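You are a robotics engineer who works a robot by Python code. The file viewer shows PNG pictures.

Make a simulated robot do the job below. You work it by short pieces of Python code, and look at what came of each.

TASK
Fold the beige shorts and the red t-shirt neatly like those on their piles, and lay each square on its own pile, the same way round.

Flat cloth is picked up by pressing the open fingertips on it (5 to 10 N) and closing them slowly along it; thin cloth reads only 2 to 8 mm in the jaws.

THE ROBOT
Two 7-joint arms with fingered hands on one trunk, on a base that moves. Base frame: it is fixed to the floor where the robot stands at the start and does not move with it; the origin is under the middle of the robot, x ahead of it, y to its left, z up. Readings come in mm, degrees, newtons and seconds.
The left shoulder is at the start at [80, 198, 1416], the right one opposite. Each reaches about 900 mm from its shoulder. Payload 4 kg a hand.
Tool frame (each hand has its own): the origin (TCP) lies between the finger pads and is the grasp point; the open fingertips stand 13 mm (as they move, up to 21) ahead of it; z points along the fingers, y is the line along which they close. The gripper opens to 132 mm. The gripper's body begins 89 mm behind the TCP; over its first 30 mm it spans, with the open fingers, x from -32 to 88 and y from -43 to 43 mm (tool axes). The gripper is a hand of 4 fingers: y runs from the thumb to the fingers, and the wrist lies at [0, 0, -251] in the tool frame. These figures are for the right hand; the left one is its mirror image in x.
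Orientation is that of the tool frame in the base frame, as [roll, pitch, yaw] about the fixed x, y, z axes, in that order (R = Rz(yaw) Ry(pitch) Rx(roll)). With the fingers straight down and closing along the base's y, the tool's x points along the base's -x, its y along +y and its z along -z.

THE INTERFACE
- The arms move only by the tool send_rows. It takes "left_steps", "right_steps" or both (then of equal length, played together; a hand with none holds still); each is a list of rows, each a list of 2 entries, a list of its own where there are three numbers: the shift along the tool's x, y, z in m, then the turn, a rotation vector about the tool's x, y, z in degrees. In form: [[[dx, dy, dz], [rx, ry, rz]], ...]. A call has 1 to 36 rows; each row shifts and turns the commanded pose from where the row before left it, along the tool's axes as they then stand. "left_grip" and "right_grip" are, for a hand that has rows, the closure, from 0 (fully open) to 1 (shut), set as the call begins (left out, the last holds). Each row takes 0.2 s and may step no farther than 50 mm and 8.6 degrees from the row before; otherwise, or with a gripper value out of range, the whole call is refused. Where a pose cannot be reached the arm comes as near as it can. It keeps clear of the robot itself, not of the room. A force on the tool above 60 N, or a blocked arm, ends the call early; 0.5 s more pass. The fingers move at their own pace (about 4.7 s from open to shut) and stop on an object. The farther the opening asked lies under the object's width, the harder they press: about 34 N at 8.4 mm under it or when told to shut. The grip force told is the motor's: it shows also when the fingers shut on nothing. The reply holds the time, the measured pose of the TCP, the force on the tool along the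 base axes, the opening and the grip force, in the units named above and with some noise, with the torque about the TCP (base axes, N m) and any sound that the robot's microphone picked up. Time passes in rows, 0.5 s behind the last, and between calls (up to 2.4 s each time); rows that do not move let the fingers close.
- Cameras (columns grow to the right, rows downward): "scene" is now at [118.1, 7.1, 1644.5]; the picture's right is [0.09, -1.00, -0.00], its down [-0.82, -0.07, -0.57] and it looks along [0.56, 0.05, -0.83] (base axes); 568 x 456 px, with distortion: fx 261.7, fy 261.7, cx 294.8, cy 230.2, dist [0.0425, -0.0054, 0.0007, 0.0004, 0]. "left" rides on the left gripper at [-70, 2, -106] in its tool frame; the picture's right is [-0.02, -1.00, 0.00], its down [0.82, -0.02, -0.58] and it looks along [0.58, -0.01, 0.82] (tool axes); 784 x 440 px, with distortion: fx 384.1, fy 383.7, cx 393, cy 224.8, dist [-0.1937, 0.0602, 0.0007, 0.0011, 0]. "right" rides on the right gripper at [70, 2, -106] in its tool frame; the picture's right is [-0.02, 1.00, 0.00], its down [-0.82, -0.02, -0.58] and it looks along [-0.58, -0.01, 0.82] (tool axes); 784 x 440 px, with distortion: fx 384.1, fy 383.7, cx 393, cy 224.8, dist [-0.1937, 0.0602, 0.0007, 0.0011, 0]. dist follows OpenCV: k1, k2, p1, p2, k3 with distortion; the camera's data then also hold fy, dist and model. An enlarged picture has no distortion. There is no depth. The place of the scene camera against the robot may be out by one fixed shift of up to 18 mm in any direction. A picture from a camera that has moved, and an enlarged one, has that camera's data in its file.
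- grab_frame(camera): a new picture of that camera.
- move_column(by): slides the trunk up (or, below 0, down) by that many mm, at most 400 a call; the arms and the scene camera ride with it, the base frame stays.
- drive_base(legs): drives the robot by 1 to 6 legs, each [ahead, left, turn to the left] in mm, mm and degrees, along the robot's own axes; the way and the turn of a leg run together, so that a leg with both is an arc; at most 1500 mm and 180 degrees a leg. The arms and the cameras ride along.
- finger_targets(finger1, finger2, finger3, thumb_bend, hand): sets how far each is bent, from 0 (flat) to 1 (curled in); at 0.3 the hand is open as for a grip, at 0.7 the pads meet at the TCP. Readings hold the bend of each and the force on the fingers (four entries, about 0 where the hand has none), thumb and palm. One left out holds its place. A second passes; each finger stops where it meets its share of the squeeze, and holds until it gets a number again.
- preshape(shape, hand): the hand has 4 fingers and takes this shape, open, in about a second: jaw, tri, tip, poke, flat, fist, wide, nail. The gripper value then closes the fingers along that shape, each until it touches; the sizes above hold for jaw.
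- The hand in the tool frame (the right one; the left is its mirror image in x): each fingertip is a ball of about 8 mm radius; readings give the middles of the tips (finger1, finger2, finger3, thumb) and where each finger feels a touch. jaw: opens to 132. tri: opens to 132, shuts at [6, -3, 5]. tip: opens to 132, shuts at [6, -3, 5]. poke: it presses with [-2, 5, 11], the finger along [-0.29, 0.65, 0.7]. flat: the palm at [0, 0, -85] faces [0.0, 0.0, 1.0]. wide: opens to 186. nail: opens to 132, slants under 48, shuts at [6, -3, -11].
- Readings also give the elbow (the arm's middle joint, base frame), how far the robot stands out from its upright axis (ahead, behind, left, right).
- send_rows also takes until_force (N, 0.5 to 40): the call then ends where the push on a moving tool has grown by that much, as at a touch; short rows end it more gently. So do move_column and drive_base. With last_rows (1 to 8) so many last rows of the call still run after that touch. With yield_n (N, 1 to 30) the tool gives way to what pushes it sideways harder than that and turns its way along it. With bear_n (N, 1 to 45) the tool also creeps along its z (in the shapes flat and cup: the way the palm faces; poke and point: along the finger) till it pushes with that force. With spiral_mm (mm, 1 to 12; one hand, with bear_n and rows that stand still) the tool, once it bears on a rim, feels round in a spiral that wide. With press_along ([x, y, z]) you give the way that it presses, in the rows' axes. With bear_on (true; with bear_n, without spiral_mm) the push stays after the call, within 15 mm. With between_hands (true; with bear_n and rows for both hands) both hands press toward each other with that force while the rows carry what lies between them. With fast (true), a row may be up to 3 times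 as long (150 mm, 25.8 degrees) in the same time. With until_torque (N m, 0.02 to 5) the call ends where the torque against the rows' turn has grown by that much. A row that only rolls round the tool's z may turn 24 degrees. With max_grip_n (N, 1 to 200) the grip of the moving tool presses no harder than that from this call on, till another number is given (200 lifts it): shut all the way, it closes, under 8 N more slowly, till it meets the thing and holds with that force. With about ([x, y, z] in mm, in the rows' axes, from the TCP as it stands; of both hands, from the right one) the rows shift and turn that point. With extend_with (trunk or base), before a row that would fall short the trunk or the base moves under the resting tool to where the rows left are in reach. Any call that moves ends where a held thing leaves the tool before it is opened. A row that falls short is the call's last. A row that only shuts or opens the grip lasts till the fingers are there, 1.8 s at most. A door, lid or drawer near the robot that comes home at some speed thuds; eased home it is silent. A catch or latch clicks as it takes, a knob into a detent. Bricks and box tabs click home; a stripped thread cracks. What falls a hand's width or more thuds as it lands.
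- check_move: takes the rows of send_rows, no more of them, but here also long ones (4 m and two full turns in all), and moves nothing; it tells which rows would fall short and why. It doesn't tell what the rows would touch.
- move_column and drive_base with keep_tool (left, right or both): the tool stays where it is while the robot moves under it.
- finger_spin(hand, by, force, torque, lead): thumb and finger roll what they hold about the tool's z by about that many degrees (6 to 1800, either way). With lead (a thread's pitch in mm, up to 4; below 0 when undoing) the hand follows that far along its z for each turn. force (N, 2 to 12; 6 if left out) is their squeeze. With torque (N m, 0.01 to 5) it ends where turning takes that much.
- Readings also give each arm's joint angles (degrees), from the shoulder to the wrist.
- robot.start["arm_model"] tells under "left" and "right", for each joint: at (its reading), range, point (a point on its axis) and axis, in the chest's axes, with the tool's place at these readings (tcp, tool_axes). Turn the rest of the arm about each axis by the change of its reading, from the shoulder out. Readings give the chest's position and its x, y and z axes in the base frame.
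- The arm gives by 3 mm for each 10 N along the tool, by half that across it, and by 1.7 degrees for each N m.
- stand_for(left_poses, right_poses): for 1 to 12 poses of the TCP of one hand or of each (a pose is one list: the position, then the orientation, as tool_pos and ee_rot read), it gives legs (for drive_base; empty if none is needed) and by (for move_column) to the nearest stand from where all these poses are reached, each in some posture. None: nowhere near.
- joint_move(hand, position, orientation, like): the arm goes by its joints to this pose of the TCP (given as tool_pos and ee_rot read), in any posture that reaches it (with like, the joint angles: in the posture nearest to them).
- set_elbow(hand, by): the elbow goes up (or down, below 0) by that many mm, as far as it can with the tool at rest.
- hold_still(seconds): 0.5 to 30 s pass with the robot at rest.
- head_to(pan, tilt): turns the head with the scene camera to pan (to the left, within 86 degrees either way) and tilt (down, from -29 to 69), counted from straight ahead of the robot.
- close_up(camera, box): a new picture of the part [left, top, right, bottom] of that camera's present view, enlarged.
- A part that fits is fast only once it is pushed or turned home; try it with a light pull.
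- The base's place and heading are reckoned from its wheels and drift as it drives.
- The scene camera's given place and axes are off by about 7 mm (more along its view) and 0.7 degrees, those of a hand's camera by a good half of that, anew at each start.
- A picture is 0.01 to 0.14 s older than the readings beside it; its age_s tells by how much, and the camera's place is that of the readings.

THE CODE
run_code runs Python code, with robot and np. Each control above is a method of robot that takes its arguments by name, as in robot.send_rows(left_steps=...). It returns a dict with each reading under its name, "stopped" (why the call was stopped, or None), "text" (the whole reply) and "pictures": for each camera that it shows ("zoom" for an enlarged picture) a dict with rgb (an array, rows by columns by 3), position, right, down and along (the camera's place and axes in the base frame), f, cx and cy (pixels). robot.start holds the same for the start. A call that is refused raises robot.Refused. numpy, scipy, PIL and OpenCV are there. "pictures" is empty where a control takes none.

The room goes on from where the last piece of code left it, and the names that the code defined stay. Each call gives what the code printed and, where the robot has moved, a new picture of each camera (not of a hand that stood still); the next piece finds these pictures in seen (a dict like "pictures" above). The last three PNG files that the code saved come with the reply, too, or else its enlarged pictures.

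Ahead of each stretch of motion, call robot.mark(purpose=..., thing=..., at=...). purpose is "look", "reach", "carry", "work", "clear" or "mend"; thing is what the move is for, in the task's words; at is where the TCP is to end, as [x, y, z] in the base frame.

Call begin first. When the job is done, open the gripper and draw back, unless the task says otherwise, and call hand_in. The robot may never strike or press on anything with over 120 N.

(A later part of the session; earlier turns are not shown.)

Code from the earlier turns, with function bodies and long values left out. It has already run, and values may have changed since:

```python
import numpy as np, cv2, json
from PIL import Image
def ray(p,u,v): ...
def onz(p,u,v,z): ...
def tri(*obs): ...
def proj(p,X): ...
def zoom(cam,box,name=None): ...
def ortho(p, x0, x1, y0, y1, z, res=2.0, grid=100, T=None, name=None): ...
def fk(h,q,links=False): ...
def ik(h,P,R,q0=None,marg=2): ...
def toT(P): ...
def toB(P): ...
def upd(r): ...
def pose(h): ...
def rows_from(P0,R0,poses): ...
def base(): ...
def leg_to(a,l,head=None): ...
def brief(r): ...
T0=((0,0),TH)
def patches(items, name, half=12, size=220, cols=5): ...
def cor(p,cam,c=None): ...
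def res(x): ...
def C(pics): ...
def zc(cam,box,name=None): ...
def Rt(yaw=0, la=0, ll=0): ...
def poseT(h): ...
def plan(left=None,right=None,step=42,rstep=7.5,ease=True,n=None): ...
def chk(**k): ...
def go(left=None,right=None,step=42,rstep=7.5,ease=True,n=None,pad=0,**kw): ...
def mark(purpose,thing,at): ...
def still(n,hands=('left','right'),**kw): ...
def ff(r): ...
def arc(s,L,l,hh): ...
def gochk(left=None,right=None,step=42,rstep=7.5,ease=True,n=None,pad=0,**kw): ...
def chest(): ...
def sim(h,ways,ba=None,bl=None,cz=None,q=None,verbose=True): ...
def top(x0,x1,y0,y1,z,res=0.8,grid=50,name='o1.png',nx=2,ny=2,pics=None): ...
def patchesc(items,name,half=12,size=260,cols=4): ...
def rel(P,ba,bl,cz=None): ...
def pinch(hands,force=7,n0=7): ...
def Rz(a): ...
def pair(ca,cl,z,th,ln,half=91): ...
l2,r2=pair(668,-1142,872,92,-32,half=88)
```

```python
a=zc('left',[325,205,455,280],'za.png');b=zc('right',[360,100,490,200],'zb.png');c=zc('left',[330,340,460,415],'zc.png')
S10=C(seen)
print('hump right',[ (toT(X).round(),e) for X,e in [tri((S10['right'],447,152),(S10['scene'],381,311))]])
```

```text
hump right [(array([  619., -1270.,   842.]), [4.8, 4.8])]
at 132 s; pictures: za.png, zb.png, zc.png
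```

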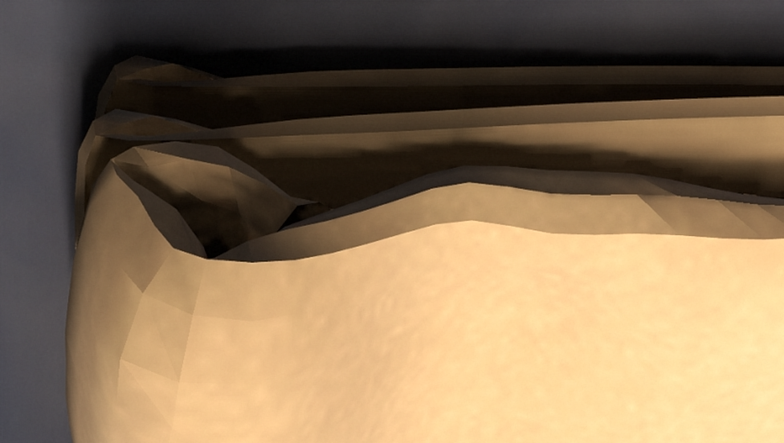

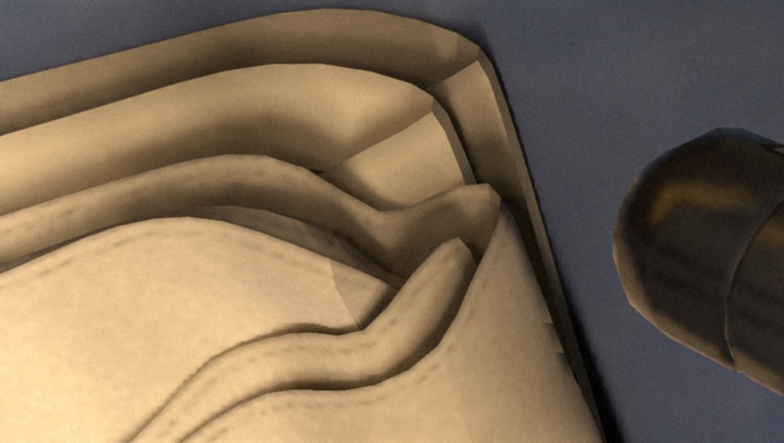

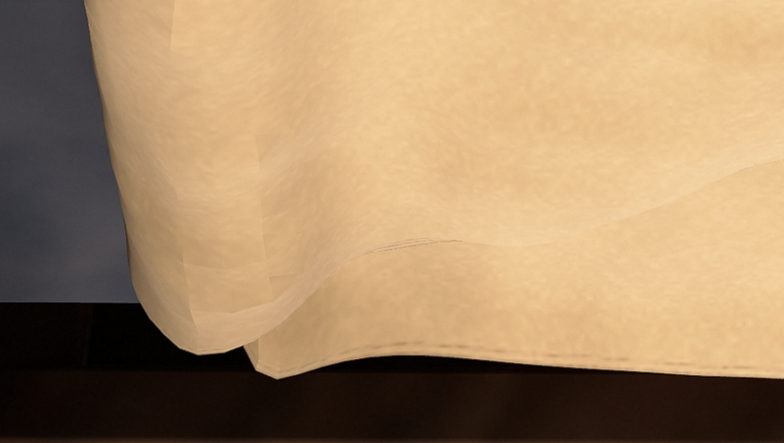

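```python
mark('work','beige shorts',[780,-1122,850])
r=gochk(left=[([730,-1050,940],Rt(35)),([757,-1124,885],Rt(2)),([757,-1124,857],Rt(2))],left_grip=0.17)
r=still(8,('left',),bear_n=3.5)
P,R=poseT('left')
r=go(left=[(P+[24,1,0],None)],n=6,ease=False,bear_n=3.5)
mark('clear','beige shorts',[700,-880,1010])
P,R=poseT('left')
r=gochk(left=[(P+[0,0,40],None),([690,-880,1010],Rt(20))])
pp=top(550,950,-1400,-950,843,res=0.5)
```

```text
t=135.7 stopped=None
left: T=[  756.3 -1124.9   855.2] rot=[179.4, 0.0, -153.8] F=[-0.5, -0.9, 4.5] w=108.7 gf=0.0 q=[-34.1, 31.8, 20.6, 26.9, 150.8, 95.1, -82.5]
right: T=[  640.5 -1339.7  1010.2] rot=[179.8, -0.2, -85.5] F=[0.3, -0.2, 0.0] w=66.0 gf=0.0 q=[19.7, -32.8, 78.0, 66.5, 58.5, -146.1, -121.4]
base T=[  230.5 -1018.6] hd=24.4 chest z=1416.7
left joints allow a turn about the tool's z of: [90.0, -250.0]
t=137.5 stopped=None
left: T=[  756.5 -1124.4   855.4] rot=[179.5, 0.1, -153.7] F=[-0.1, -1.8, 3.5] w=109.7 gf=0.1 q=[-34.1, 31.5, 20.8, 27.1, 150.8, 95.3, -82.6]
right: T=[  640.7 -1339.9  1010. ] rot=[179.8, -0.2, -85.5] F=[0.3, -0.1, -0.1] w=66.0 gf=0.0 q=[19.7, -32.7, 78.0, 66.5, 58.5, -146.2, -121.3]
base T=[  230.5 -1018.6] hd=24.4 chest z=1416.6
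left joints allow a turn about the tool's z of: [90.0, -250.0]
t=139.2 stopped=None
left: T=[  780.7 -1123.6   855.1] rot=[179.4, 0.0, -153.7] F=[-4.8, -4.9, 4.3] w=110.0 gf=0.0 q=[-32.6, 43.1, 10.5, 21.0, 153.3, 89.1, -81.4]
right: T=[  640.8 -1340.   1009.9] rot=[179.8, -0.2, -85.5] F=[0.3, -0.1, 0.0] w=66.0 gf=0.1 q=[19.7, -32.7, 78.0, 66.5, 58.5, -146.2, -121.3]
base T=[  230.4 -1018.6] hd=24.4 chest z=1416.6
left joints allow a turn about the tool's z of: [90.0, -250.0]
t=142.5 stopped=None
left: T=[ 689.6 -878.8 1009.2] rot=[180.0, 0.2, -135.5] F=[-1.9, -1.5, 0.8] w=109.7 gf=0.0 q=[-8.1, -27.7, 81.7, 54.6, 126.8, 138.8, -114.8]
right: T=[  641.2 -1339.4  1010. ] rot=[179.8, -0.2, -85.5] F=[0.4, -0.6, 1.8] w=66.0 gf=0.1 q=[19.6, -32.5, 77.9, 66.3, 58.5, -146.1, -121.3]
base T=[  230.5 -1018.6] hd=24.4 chest z=1416.6
left joints allow a turn about the tool's z of: [60.0, -300.0]
at 142 s; pictures: scene, left, o1.png
```

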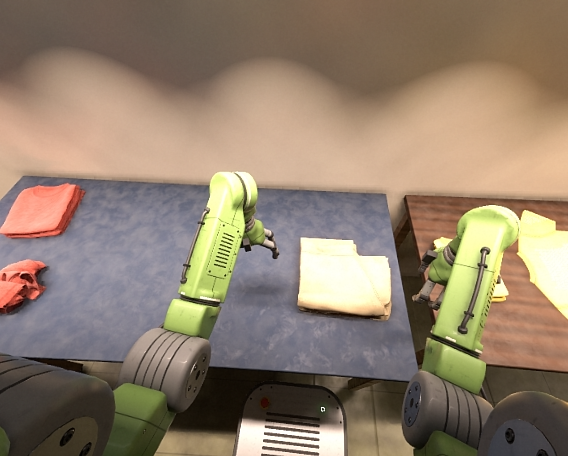

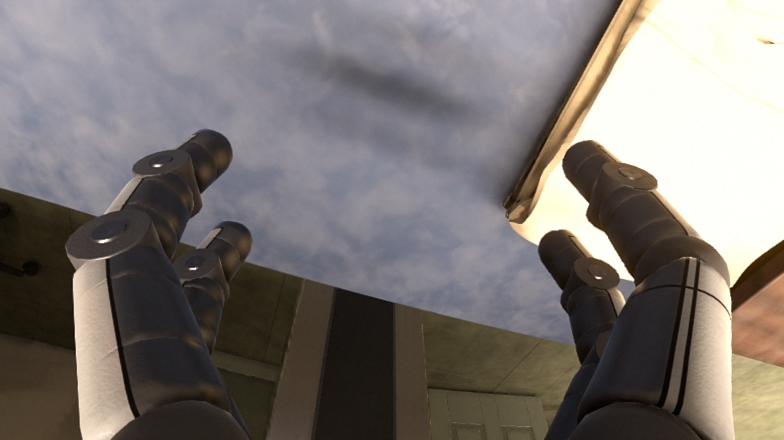

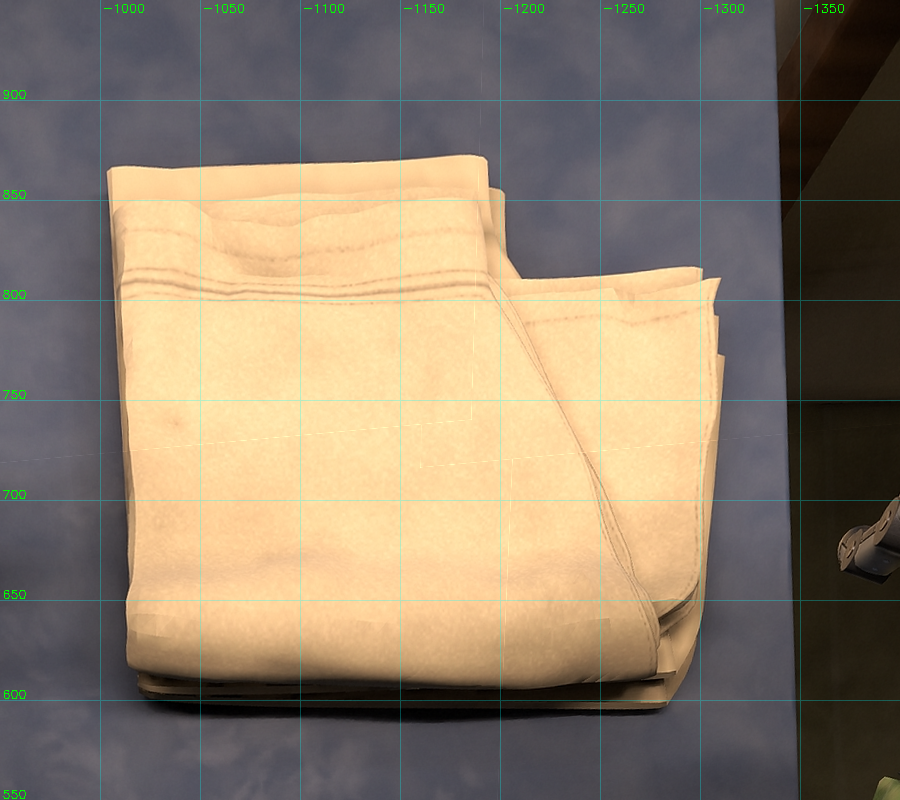

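```python
zY=zc('scene',[425,200,568,330],'zc.png')
mark('reach','red t-shirt',[660,0,1010])
r=robot.drive_base(legs=[leg_to(200,-120)]);brief(r)
S11=C({c:robot.grab_frame(camera=c)['pictures'][c] for c in('scene','left','right')})
uv=proj(S11['scene'],toB([610,-30,830]))[0];print(uv)
zH=zc('scene',[float(uv[0]-62),float(uv[1]-50),float(uv[0]+62),float(uv[1]+50)],'za.png')
zL=zc('left',[180,0,620,300],'zb.png')
```

```text
t=147.7 stopped=None
left: T=[ 652.6   38.9 1009.3] rot=[-179.9, 0.1, -134.7] F=[-1.7, -0.9, 0.2] w=109.7 gf=0.2 q=[-8.0, -27.6, 81.6, 54.6, 127.0, 138.8, -114.8]
right: T=[ 610.  -421.9 1009.9] rot=[179.8, -0.2, -84.7] F=[0.7, 0.6, 1.6] w=66.0 gf=0.1 q=[19.7, -32.6, 78.0, 66.4, 58.5, -146.1, -121.4]
base T=[ 199.8 -107.3] hd=25.2 chest z=1416.6
[277.74051475 295.73050476]
at 148 s; pictures: scene, right, left, zc.png, za.png, zb.png
```

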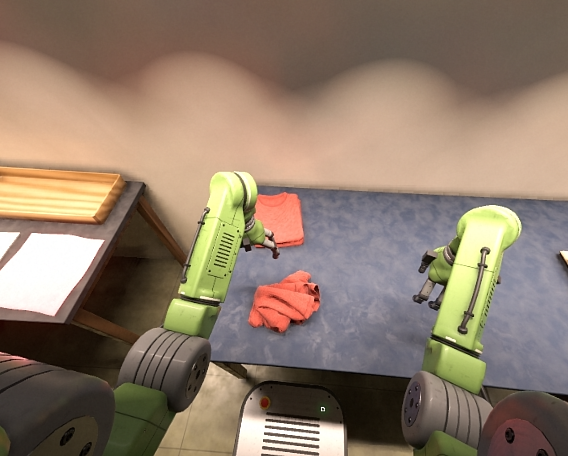

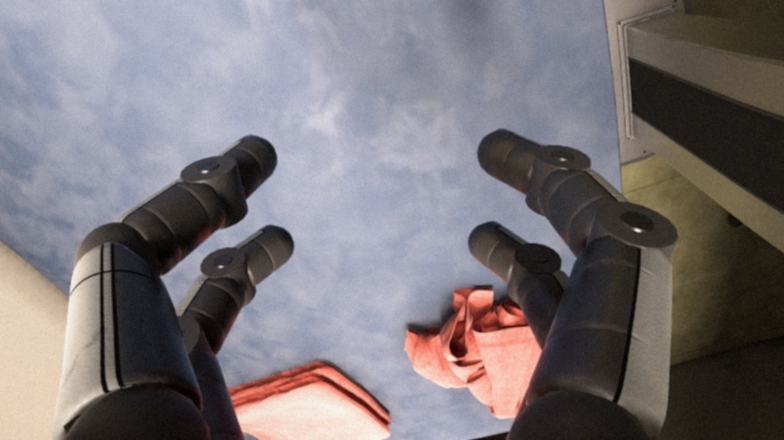

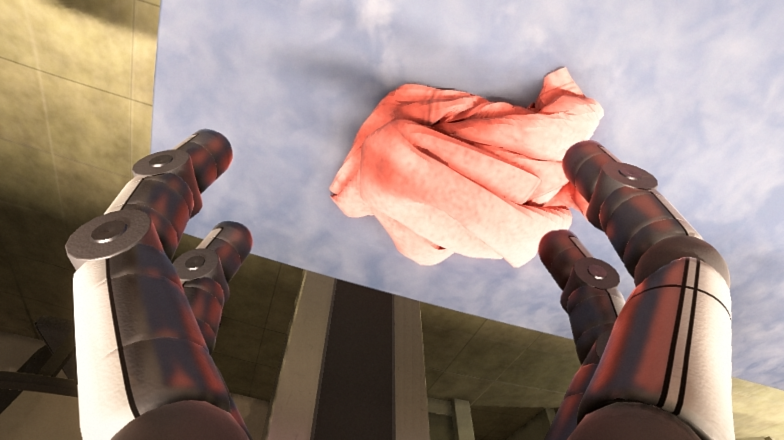

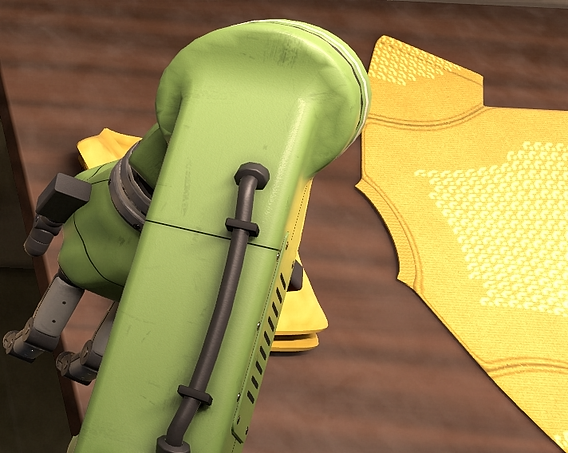

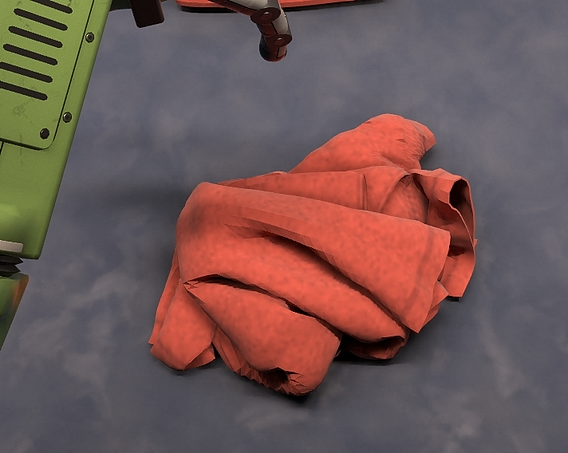

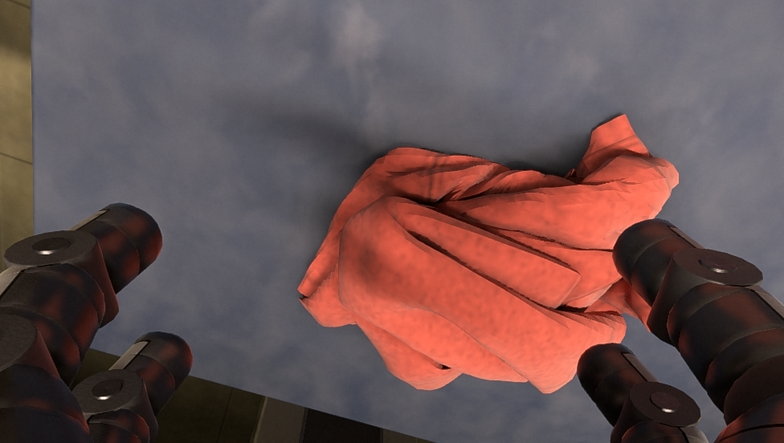

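```python
def enh(im,g=1.0):
    im=im.astype(np.float32);b=cv2.GaussianBlur(im,(0,0),12)
    return np.clip(b+(im-b)*1.9,0,255).astype(np.uint8)
def big(z,name,k=1.7):
    Image.fromarray(cv2.resize(enh(z['rgb']),None,fx=k,fy=k,interpolation=cv2.INTER_CUBIC)).save(name)
h1=zc('scene',[240,265,330,337]);big(h1,'za.png',2)
h2=zc('left',[320,60,620,275]);big(h2,'zb.png')
h3=zc('right',[390,280,570,425]);big(h3,'zc.png')
```

```text
at 148 s; pictures: za.png, zb.png, zc.png
```

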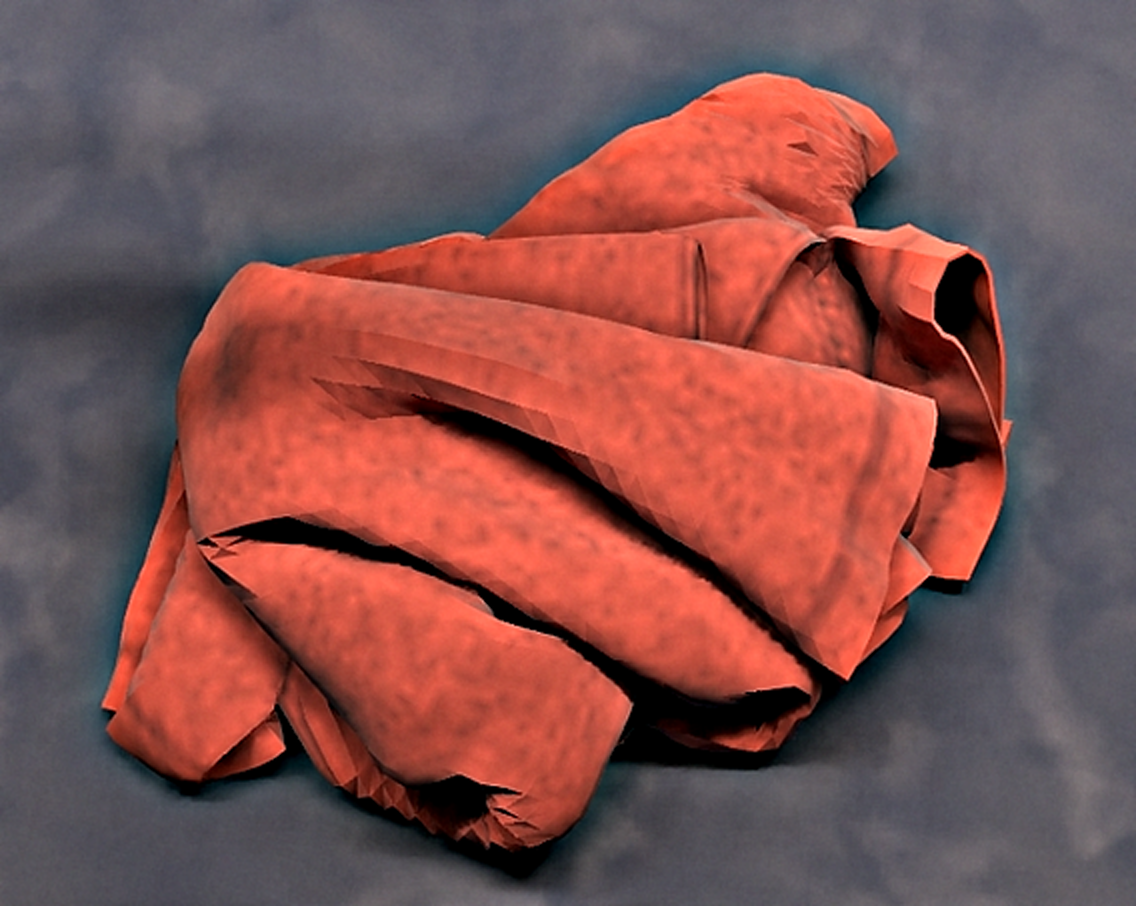

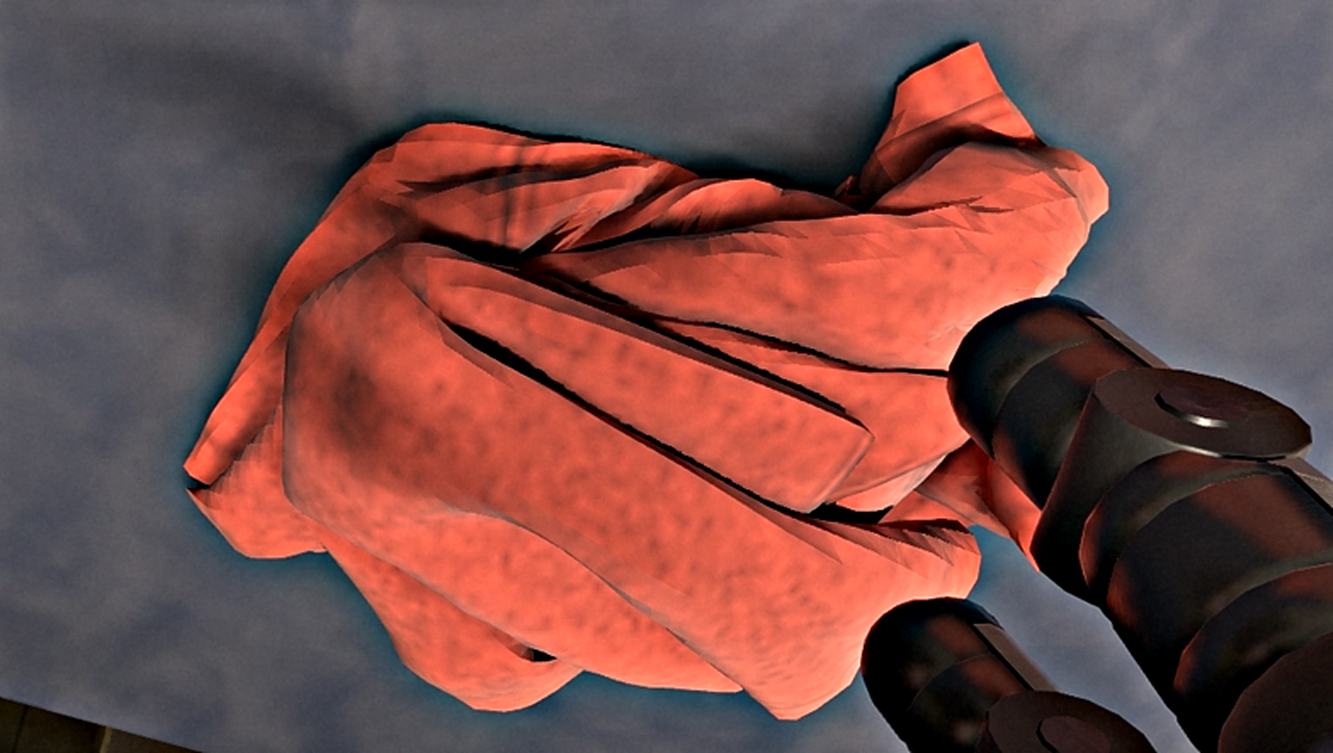

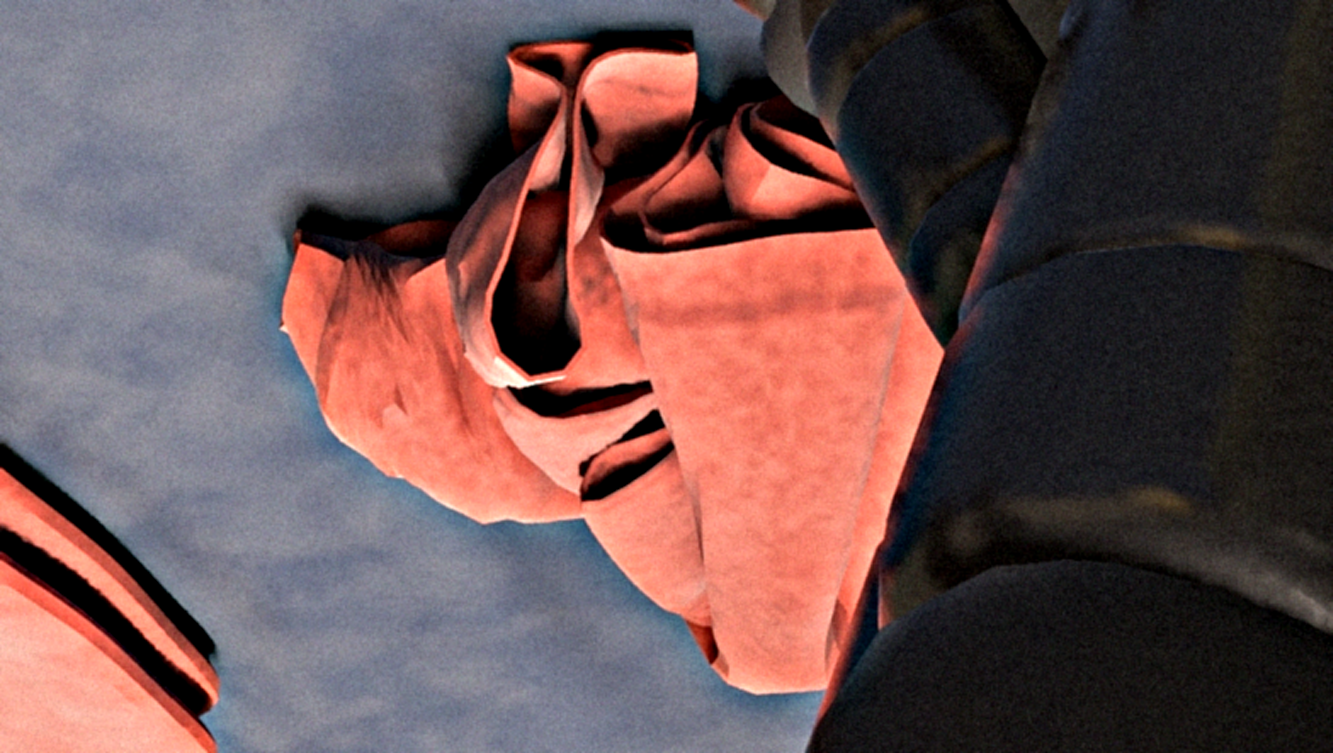

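```python
def T3(*o):
    X,e=tri(*o);return toT(X).round(1),e
print('far corner',T3((h1,935/2,402/2),(h2,975/1.7,535/1.7),(h3,605/1.7,235/1.7)))
print('near corner',T3((h1,848/2,678/2),(h2,790/1.7,718/1.7)))
print('ring top',T3((h1,965/2,252/2),(h3,520/1.7,380/1.7)))
print('ring bottom',T3((h1,968/2,580/2),(h3,693/1.7,48/1.7)))
print('small band',T3((h1,698/2,240/2),(h2,872/1.7,435/1.7),(h3,582/1.7,500/1.7)))
print('band root',T3((h1,250/2,265/2),(h2,405/1.7,243/1.7)))
_=ortho([h1],450,780,-200,120,850,res=0.4,grid=20,T=T0,name='o1.png')
```

```text
far corner (array([ 613.4, -145.4,  844.5]), [0.6, 1.5, 1.7])
near corner (array([ 543.5, -130.7,  848.5]), [1.4, 1.4])
ring top (array([ 637.5, -149.6,  881.6]), [1.0, 1.0])
ring bottom (array([ 580.5, -158.8,  808.6]), [0.8, 0.8])
small band (array([638.1, -84.2, 871.9]), [0.8, 0.5, 1.1])
band root (array([630.9,  28.3, 848.1]), [2.0, 2.0])
at 148 s; pictures: o1.png
```

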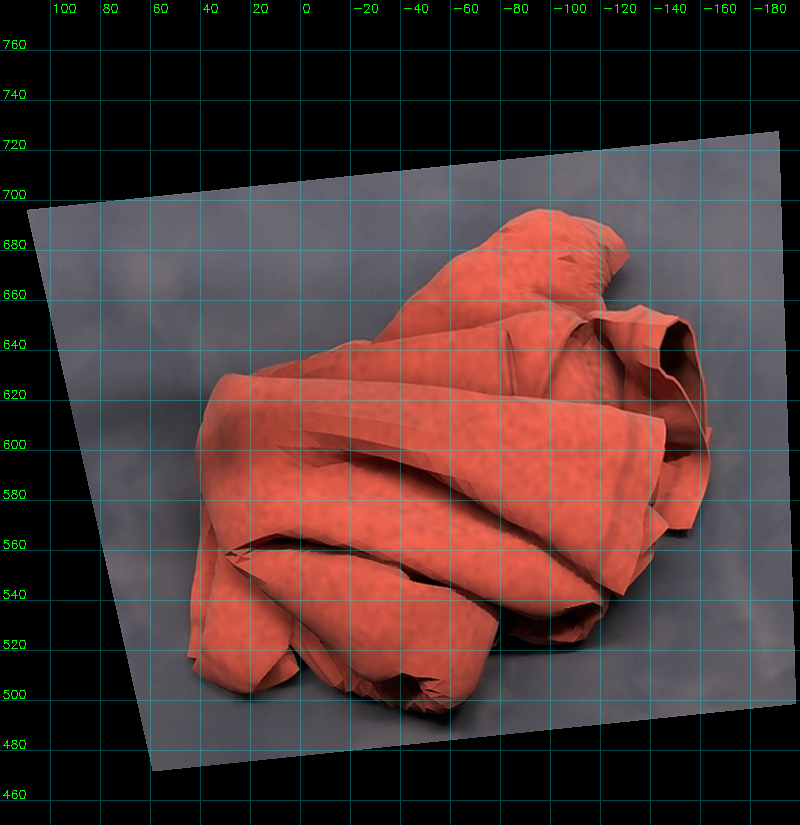

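```python
mark('reach','red t-shirt',[575,-215,905])
r=gochk(right=[([590,-300,960],Rt(78,ll=8)),([572,-205,905],Rt(80,ll=18))],right_grip=0.3)
S12=C({c:robot.grab_frame(camera=c)['pictures'][c] for c in('right',)})
uv=proj(S12['right'],toB([575,-135,835]))[0];print(uv)
h4=zc('right',[float(uv[0]-150),float(uv[1]-95),float(uv[0]+150),float(uv[1]+85)]);big(h4,'zc.png')
```

```text
t=150.2 stopped=None
left: T=[ 652.6   40.1 1009.1] rot=[-179.8, 0.1, -134.7] F=[-1.0, -1.8, 0.8] w=109.7 gf=0.1 q=[-8.0, -28.5, 84.2, 52.4, 127.6, 138.1, -114.2]
right: T=[ 572.2 -203.9  905.2] rot=[176.9, 17.5, -76.1] F=[0.4, -0.8, 0.9] w=87.9 gf=0.2 q=[-4.2, -39.8, 61.0, 76.6, 57.4, -117.7, -123.5]
base T=[ 199.8 -107.2] hd=25.2 chest z=1412.6
right joints allow a turn about the tool's z of: [310.0, -50.0]
[393.35907829 192.94541682]
at 150 s; pictures: scene, right, zc.png
```

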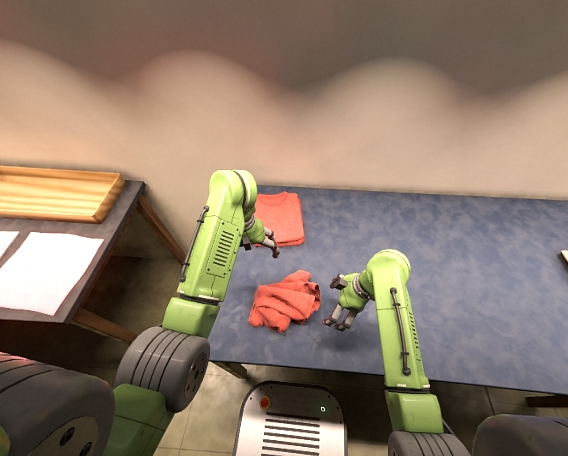

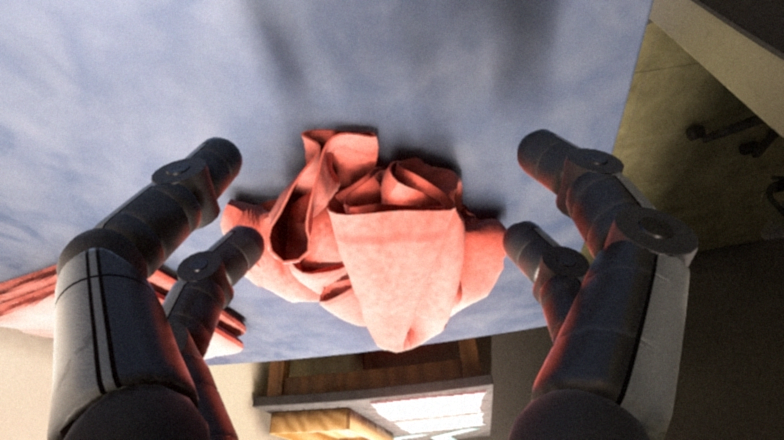

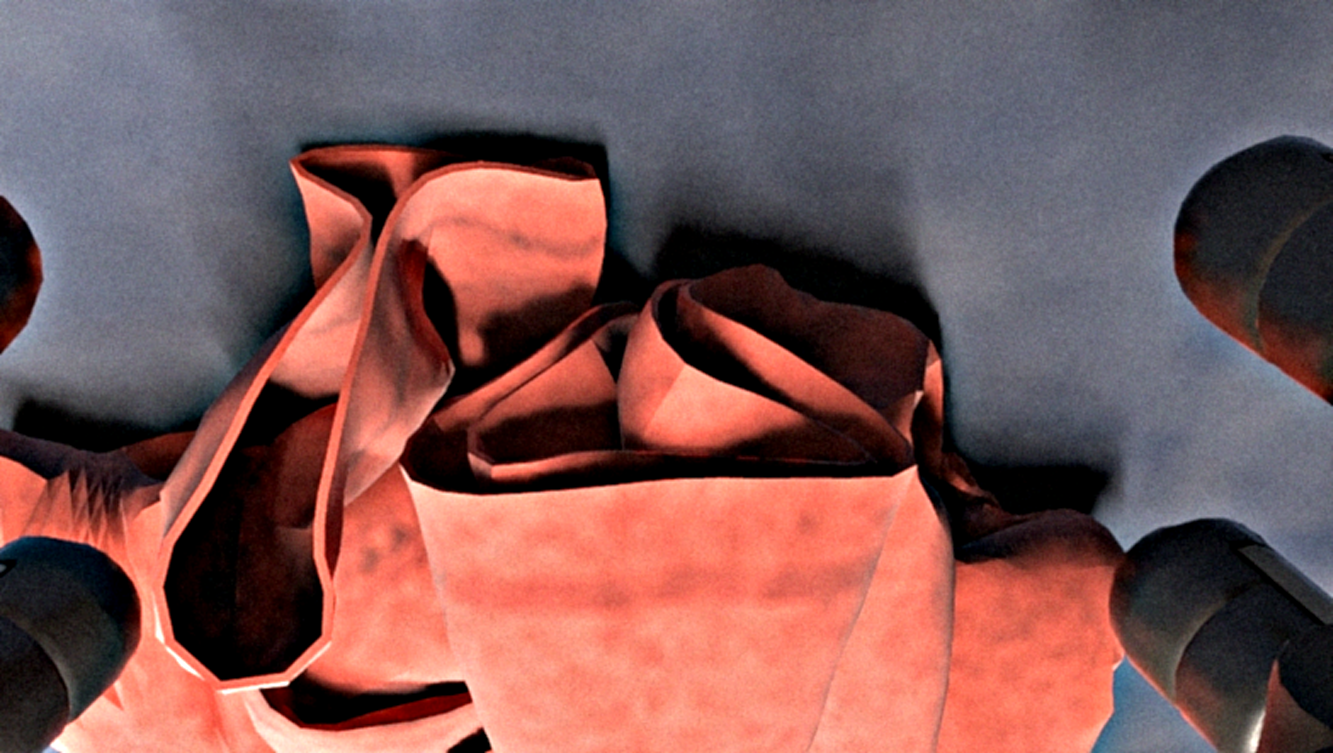

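```python
mark('reach','red t-shirt',[582,-112,843])
r=gochk(right=[([580,-135,892],Rt(77,ll=6)),([582,-112,872],Rt(76)),([582,-112,843],Rt(76))],right_grip=0.66,step=15)
r=still(3,('right',),right_grip=1)
mark('work','red t-shirt',[590,-170,960])
r=gochk(right=[([582,-118,885],None),([590,-170,960],None)],step=25)
```

```text
t=152.6 stopped=None
left: T=[ 652.7   40.5 1009. ] rot=[-179.8, 0.1, -134.7] F=[-1.0, -1.6, 0.8] w=109.7 gf=0.1 q=[-8.0, -28.5, 84.2, 52.5, 127.6, 138.1, -114.2]
right: T=[ 581.4 -112.   843.6] rot=[179.6, 0.3, -79.6] F=[-0.3, -1.2, 1.4] w=45.0 gf=0.1 q=[-31.6, -22.3, 53.4, 58.8, 35.7, -109.4, -98.6]
base T=[ 199.8 -107.2] hd=25.2 chest z=1412.6
right joints allow a turn about the tool's z of: [280.0, -70.0]
t=155.6 stopped=None
left: T=[ 652.6   40.4 1009.1] rot=[-179.8, 0.1, -134.7] F=[-1.0, -1.5, 0.9] w=109.7 gf=0.0 q=[-8.0, -28.5, 84.2, 52.5, 127.6, 138.1, -114.2]
right: T=[ 581.  -112.1  843.6] rot=[179.6, 0.3, -79.5] F=[-0.6, -1.3, 0.7] w=0.0 gf=34.3 q=[-31.6, -22.4, 53.4, 58.9, 35.7, -109.4, -98.6]
base T=[ 199.8 -107.2] hd=25.2 chest z=1412.6
right joints allow a turn about the tool's z of: [280.0, -70.0]
t=157.7 stopped=None
left: T=[ 652.7   40.3 1009.1] rot=[-179.8, 0.1, -134.7] F=[-1.1, -1.6, 0.7] w=109.7 gf=0.1 q=[-8.0, -28.5, 84.2, 52.5, 127.6, 138.1, -114.2]
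right: T=[ 589.9 -170.   960.4] rot=[179.6, 0.3, -79.5] F=[0.9, 0.1, 0.5] w=0.0 gf=34.0 q=[-22.5, -35.4, 73.9, 66.7, 49.7, -133.3, -93.6]
base T=[ 199.8 -107.2] hd=25.2 chest z=1412.6
right joints allow a turn about the tool's z of: [270.0, -100.0]
at 158 s; pictures: scene, right
```

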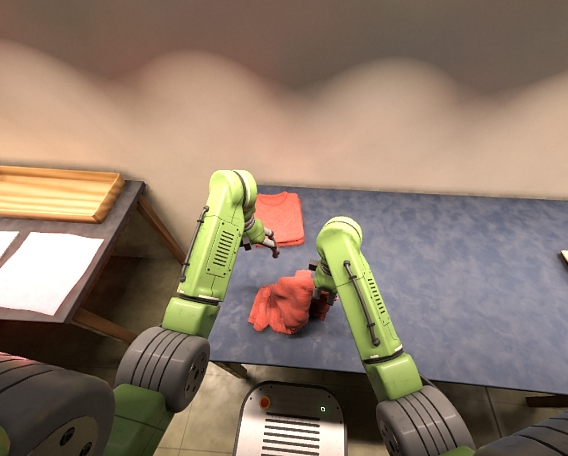

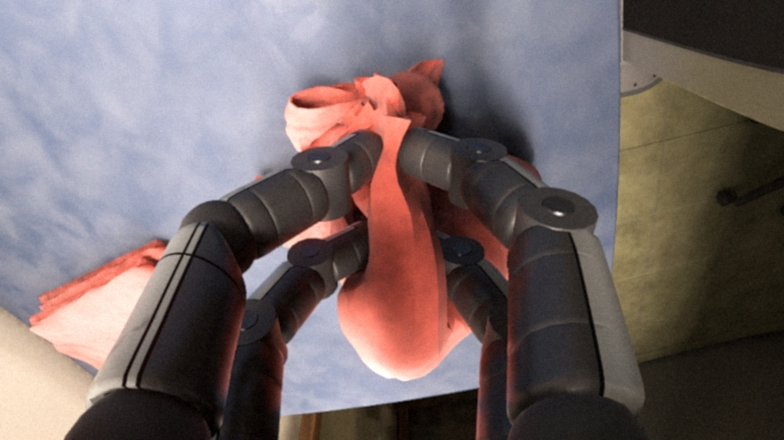

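```python
w=[([640,-170,1100],Rt(84,ll=28)),([710,-190,1280],Rt(88,ll=60)),([750,-200,1450],Rt(90,ll=85))]
sim('right',w)
mark('work','red t-shirt',w[-1][0])
r=gochk(right=w,step=32,rstep=6)
```

```text
right [ 640 -170 1100] err 0.0 q [  -2.  -33.   93.   56.   89. -146. -100.] j3,j4,wrist [ 187. -309. 1272.] [ 351. -301. 1220.] [ 640. -288. 1322.]
right [ 710 -190 1280] err 0.0 q [  14.   -2.   93.   29.  134. -154.  -91.] j3,j4,wrist [ 273. -304. 1245.] [ 435. -342. 1285.] [ 710. -408. 1406.]
right [ 750 -200 1450] err 0.0 q [  18.   23.   81.   20.  147. -136.  -95.] j3,j4,wrist [ 340. -324. 1258.] [ 488. -370. 1333.] [ 750. -450. 1472.]
t=162.9 stopped=None
left: T=[ 652.8   39.7 1009.1] rot=[-179.8, 0.1, -134.7] F=[-1.0, -1.1, 1.3] w=109.7 gf=0.2 q=[-8.0, -27.7, 80.8, 55.2, 127.4, 138.3, -114.4]
right: T=[ 748.3 -197.8 1450.7] rot=[-177.3, 85.0, -62.8] F=[0.2, 1.8, 0.0] w=0.0 gf=34.0 q=[17.5, 21.1, 76.3, 29.3, 147.0, -135.6, -92.8]
base T=[ 199.8 -107.2] hd=25.2 chest z=1420.4
right joints allow a turn about the tool's z of: [270.0, -90.0]
at 163 s; pictures: scene, right
```

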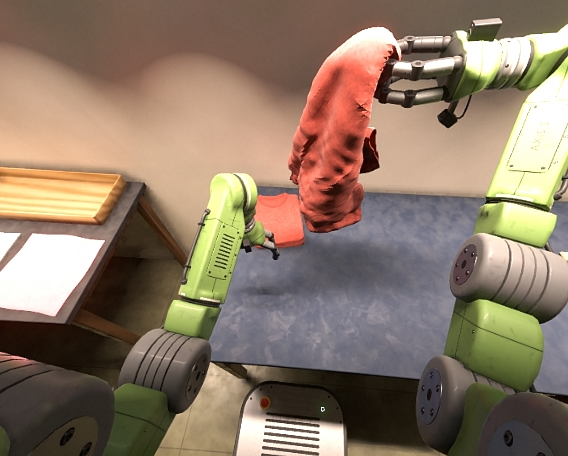

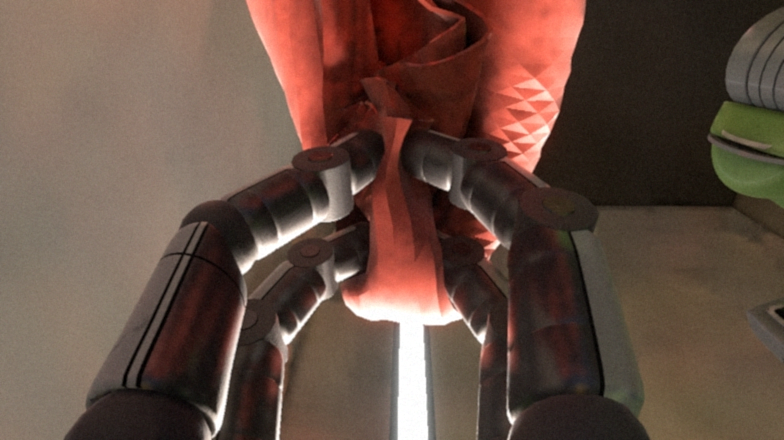

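```python
h1=zc('scene',[255,15,435,245]);big(h1,'za.png',1.8)
h2=zc('right',[200,0,620,200]);big(h2,'zb.png',1.3)
```

```text
at 164 s; pictures: za.png, zb.png
```

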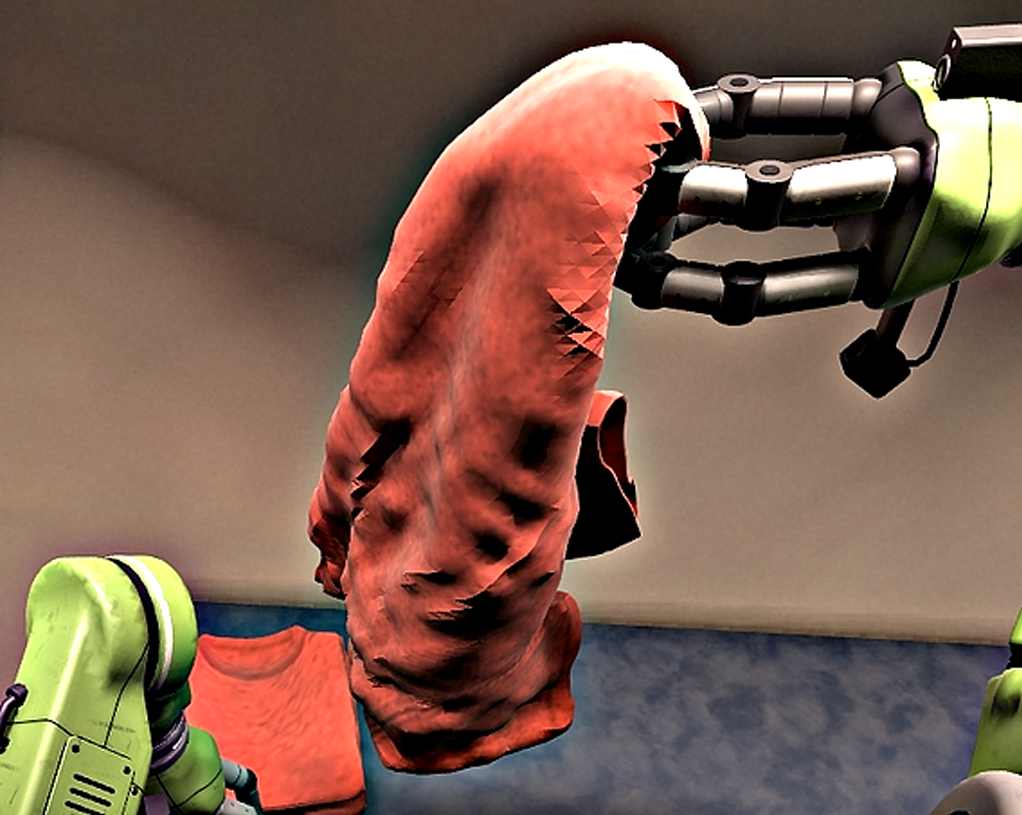

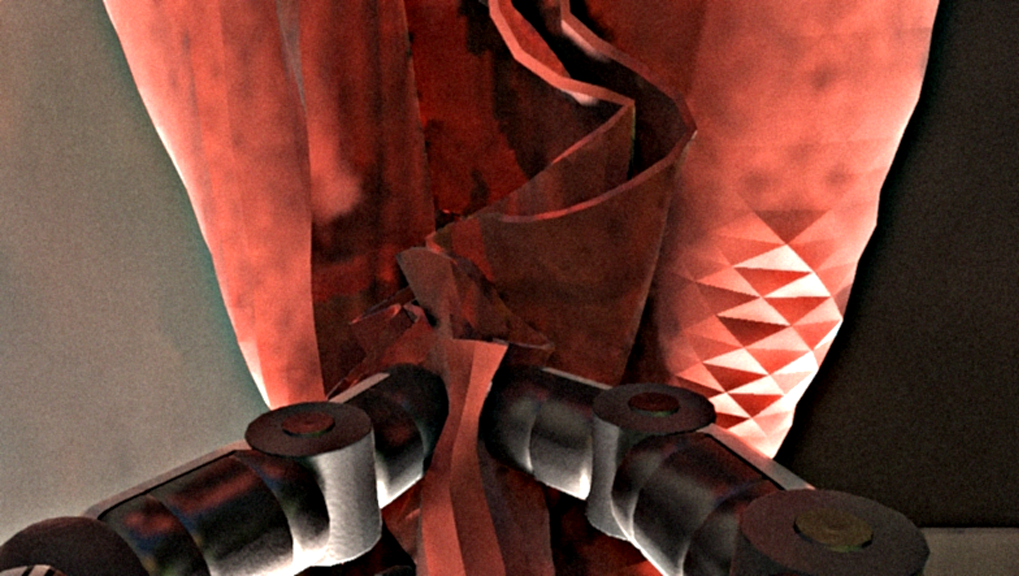

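```python
R0=Rt(90,ll=85)
def roll(R,a): return R@Rz(a)
w=[([750,-215,1460],roll(R0,60)),([750,-230,1470],roll(R0,120)),([750,-245,1475],roll(R0,180))]
mark('work','red t-shirt',w[-1][0])
r=gochk(right=w,step=32,rstep=8.2)
h1=zc('scene',[255,15,475,275]);big(h1,'za.png',1.9)
```

```text
t=169.6 stopped=None
left: T=[ 652.8   39.6 1009.2] rot=[-179.8, 0.1, -134.7] F=[-1.0, 0.0, 0.9] w=109.7 gf=0.1 q=[-8.0, -28.5, 83.4, 53.5, 127.2, 138.5, -114.5]
right: T=[ 749.7 -245.2 1474.9] rot=[-176.4, -85.0, 110.4] F=[-0.4, 2.6, 0.3] w=0.0 gf=34.0 q=[22.7, 31.5, 85.6, 2.5, 154.2, -145.0, 87.8]
base T=[ 199.8 -107.2] hd=25.2 chest z=1413.6
right joints allow a turn about the tool's z of: [80.0, -270.0]
at 170 s; pictures: scene, right, za.png
```

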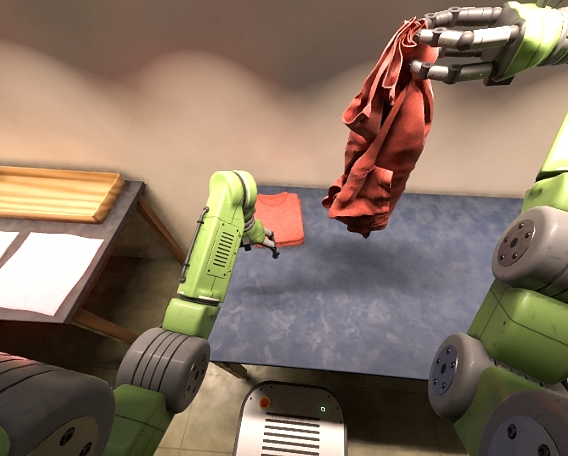

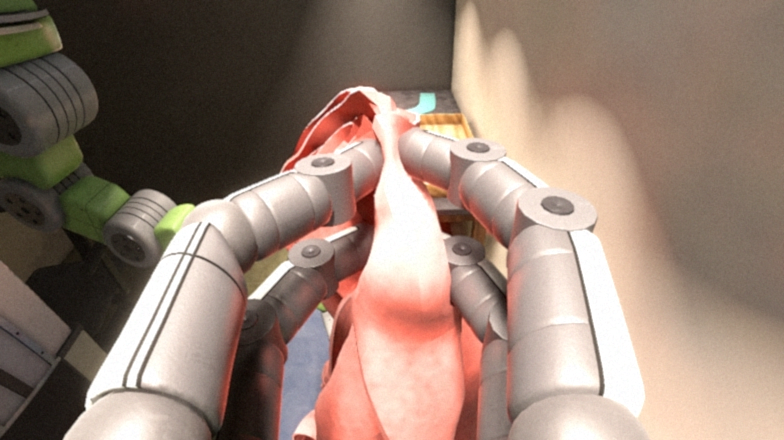

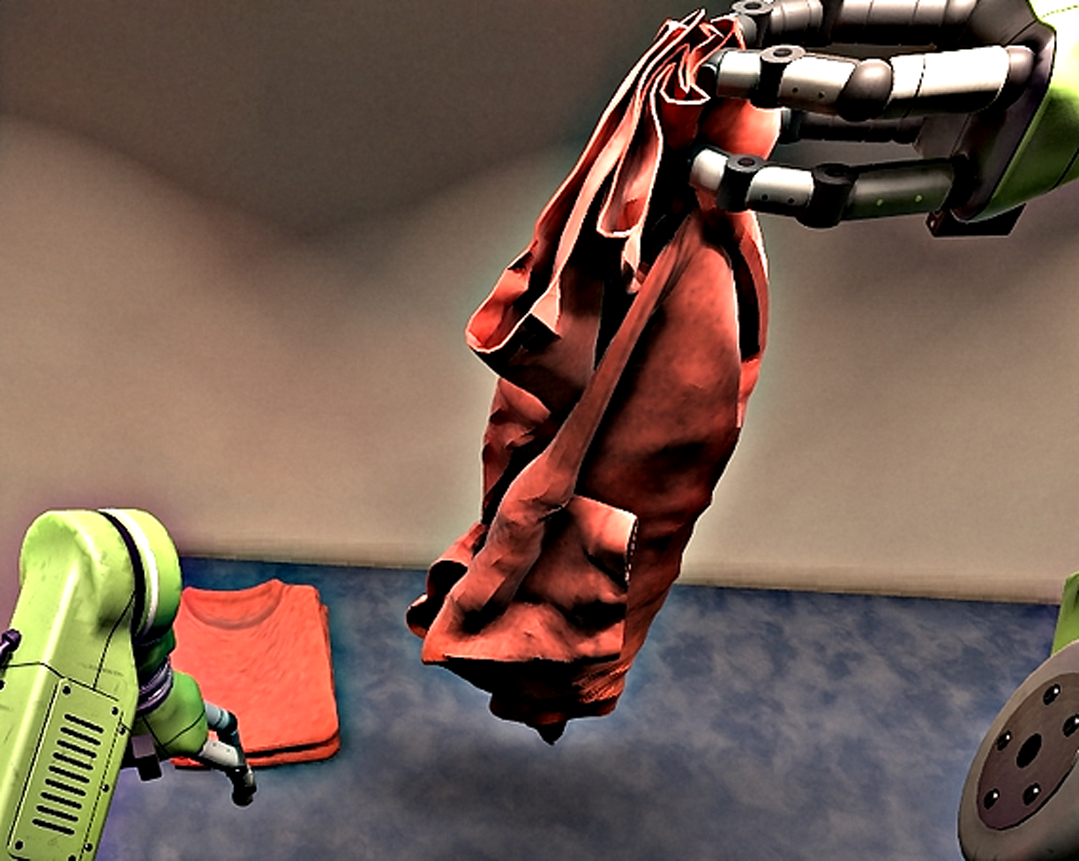

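```python
h1=zc('scene',[335,55,425,140]);big(h1,'za.png',2)
h2=zc('scene',[365,10,445,85]);big(h2,'zb.png',2)
h3=zc('scene',[315,150,415,245]);big(h3,'zc.png',2)
```

```text
at 172 s; pictures: za.png, zb.png, zc.png
```

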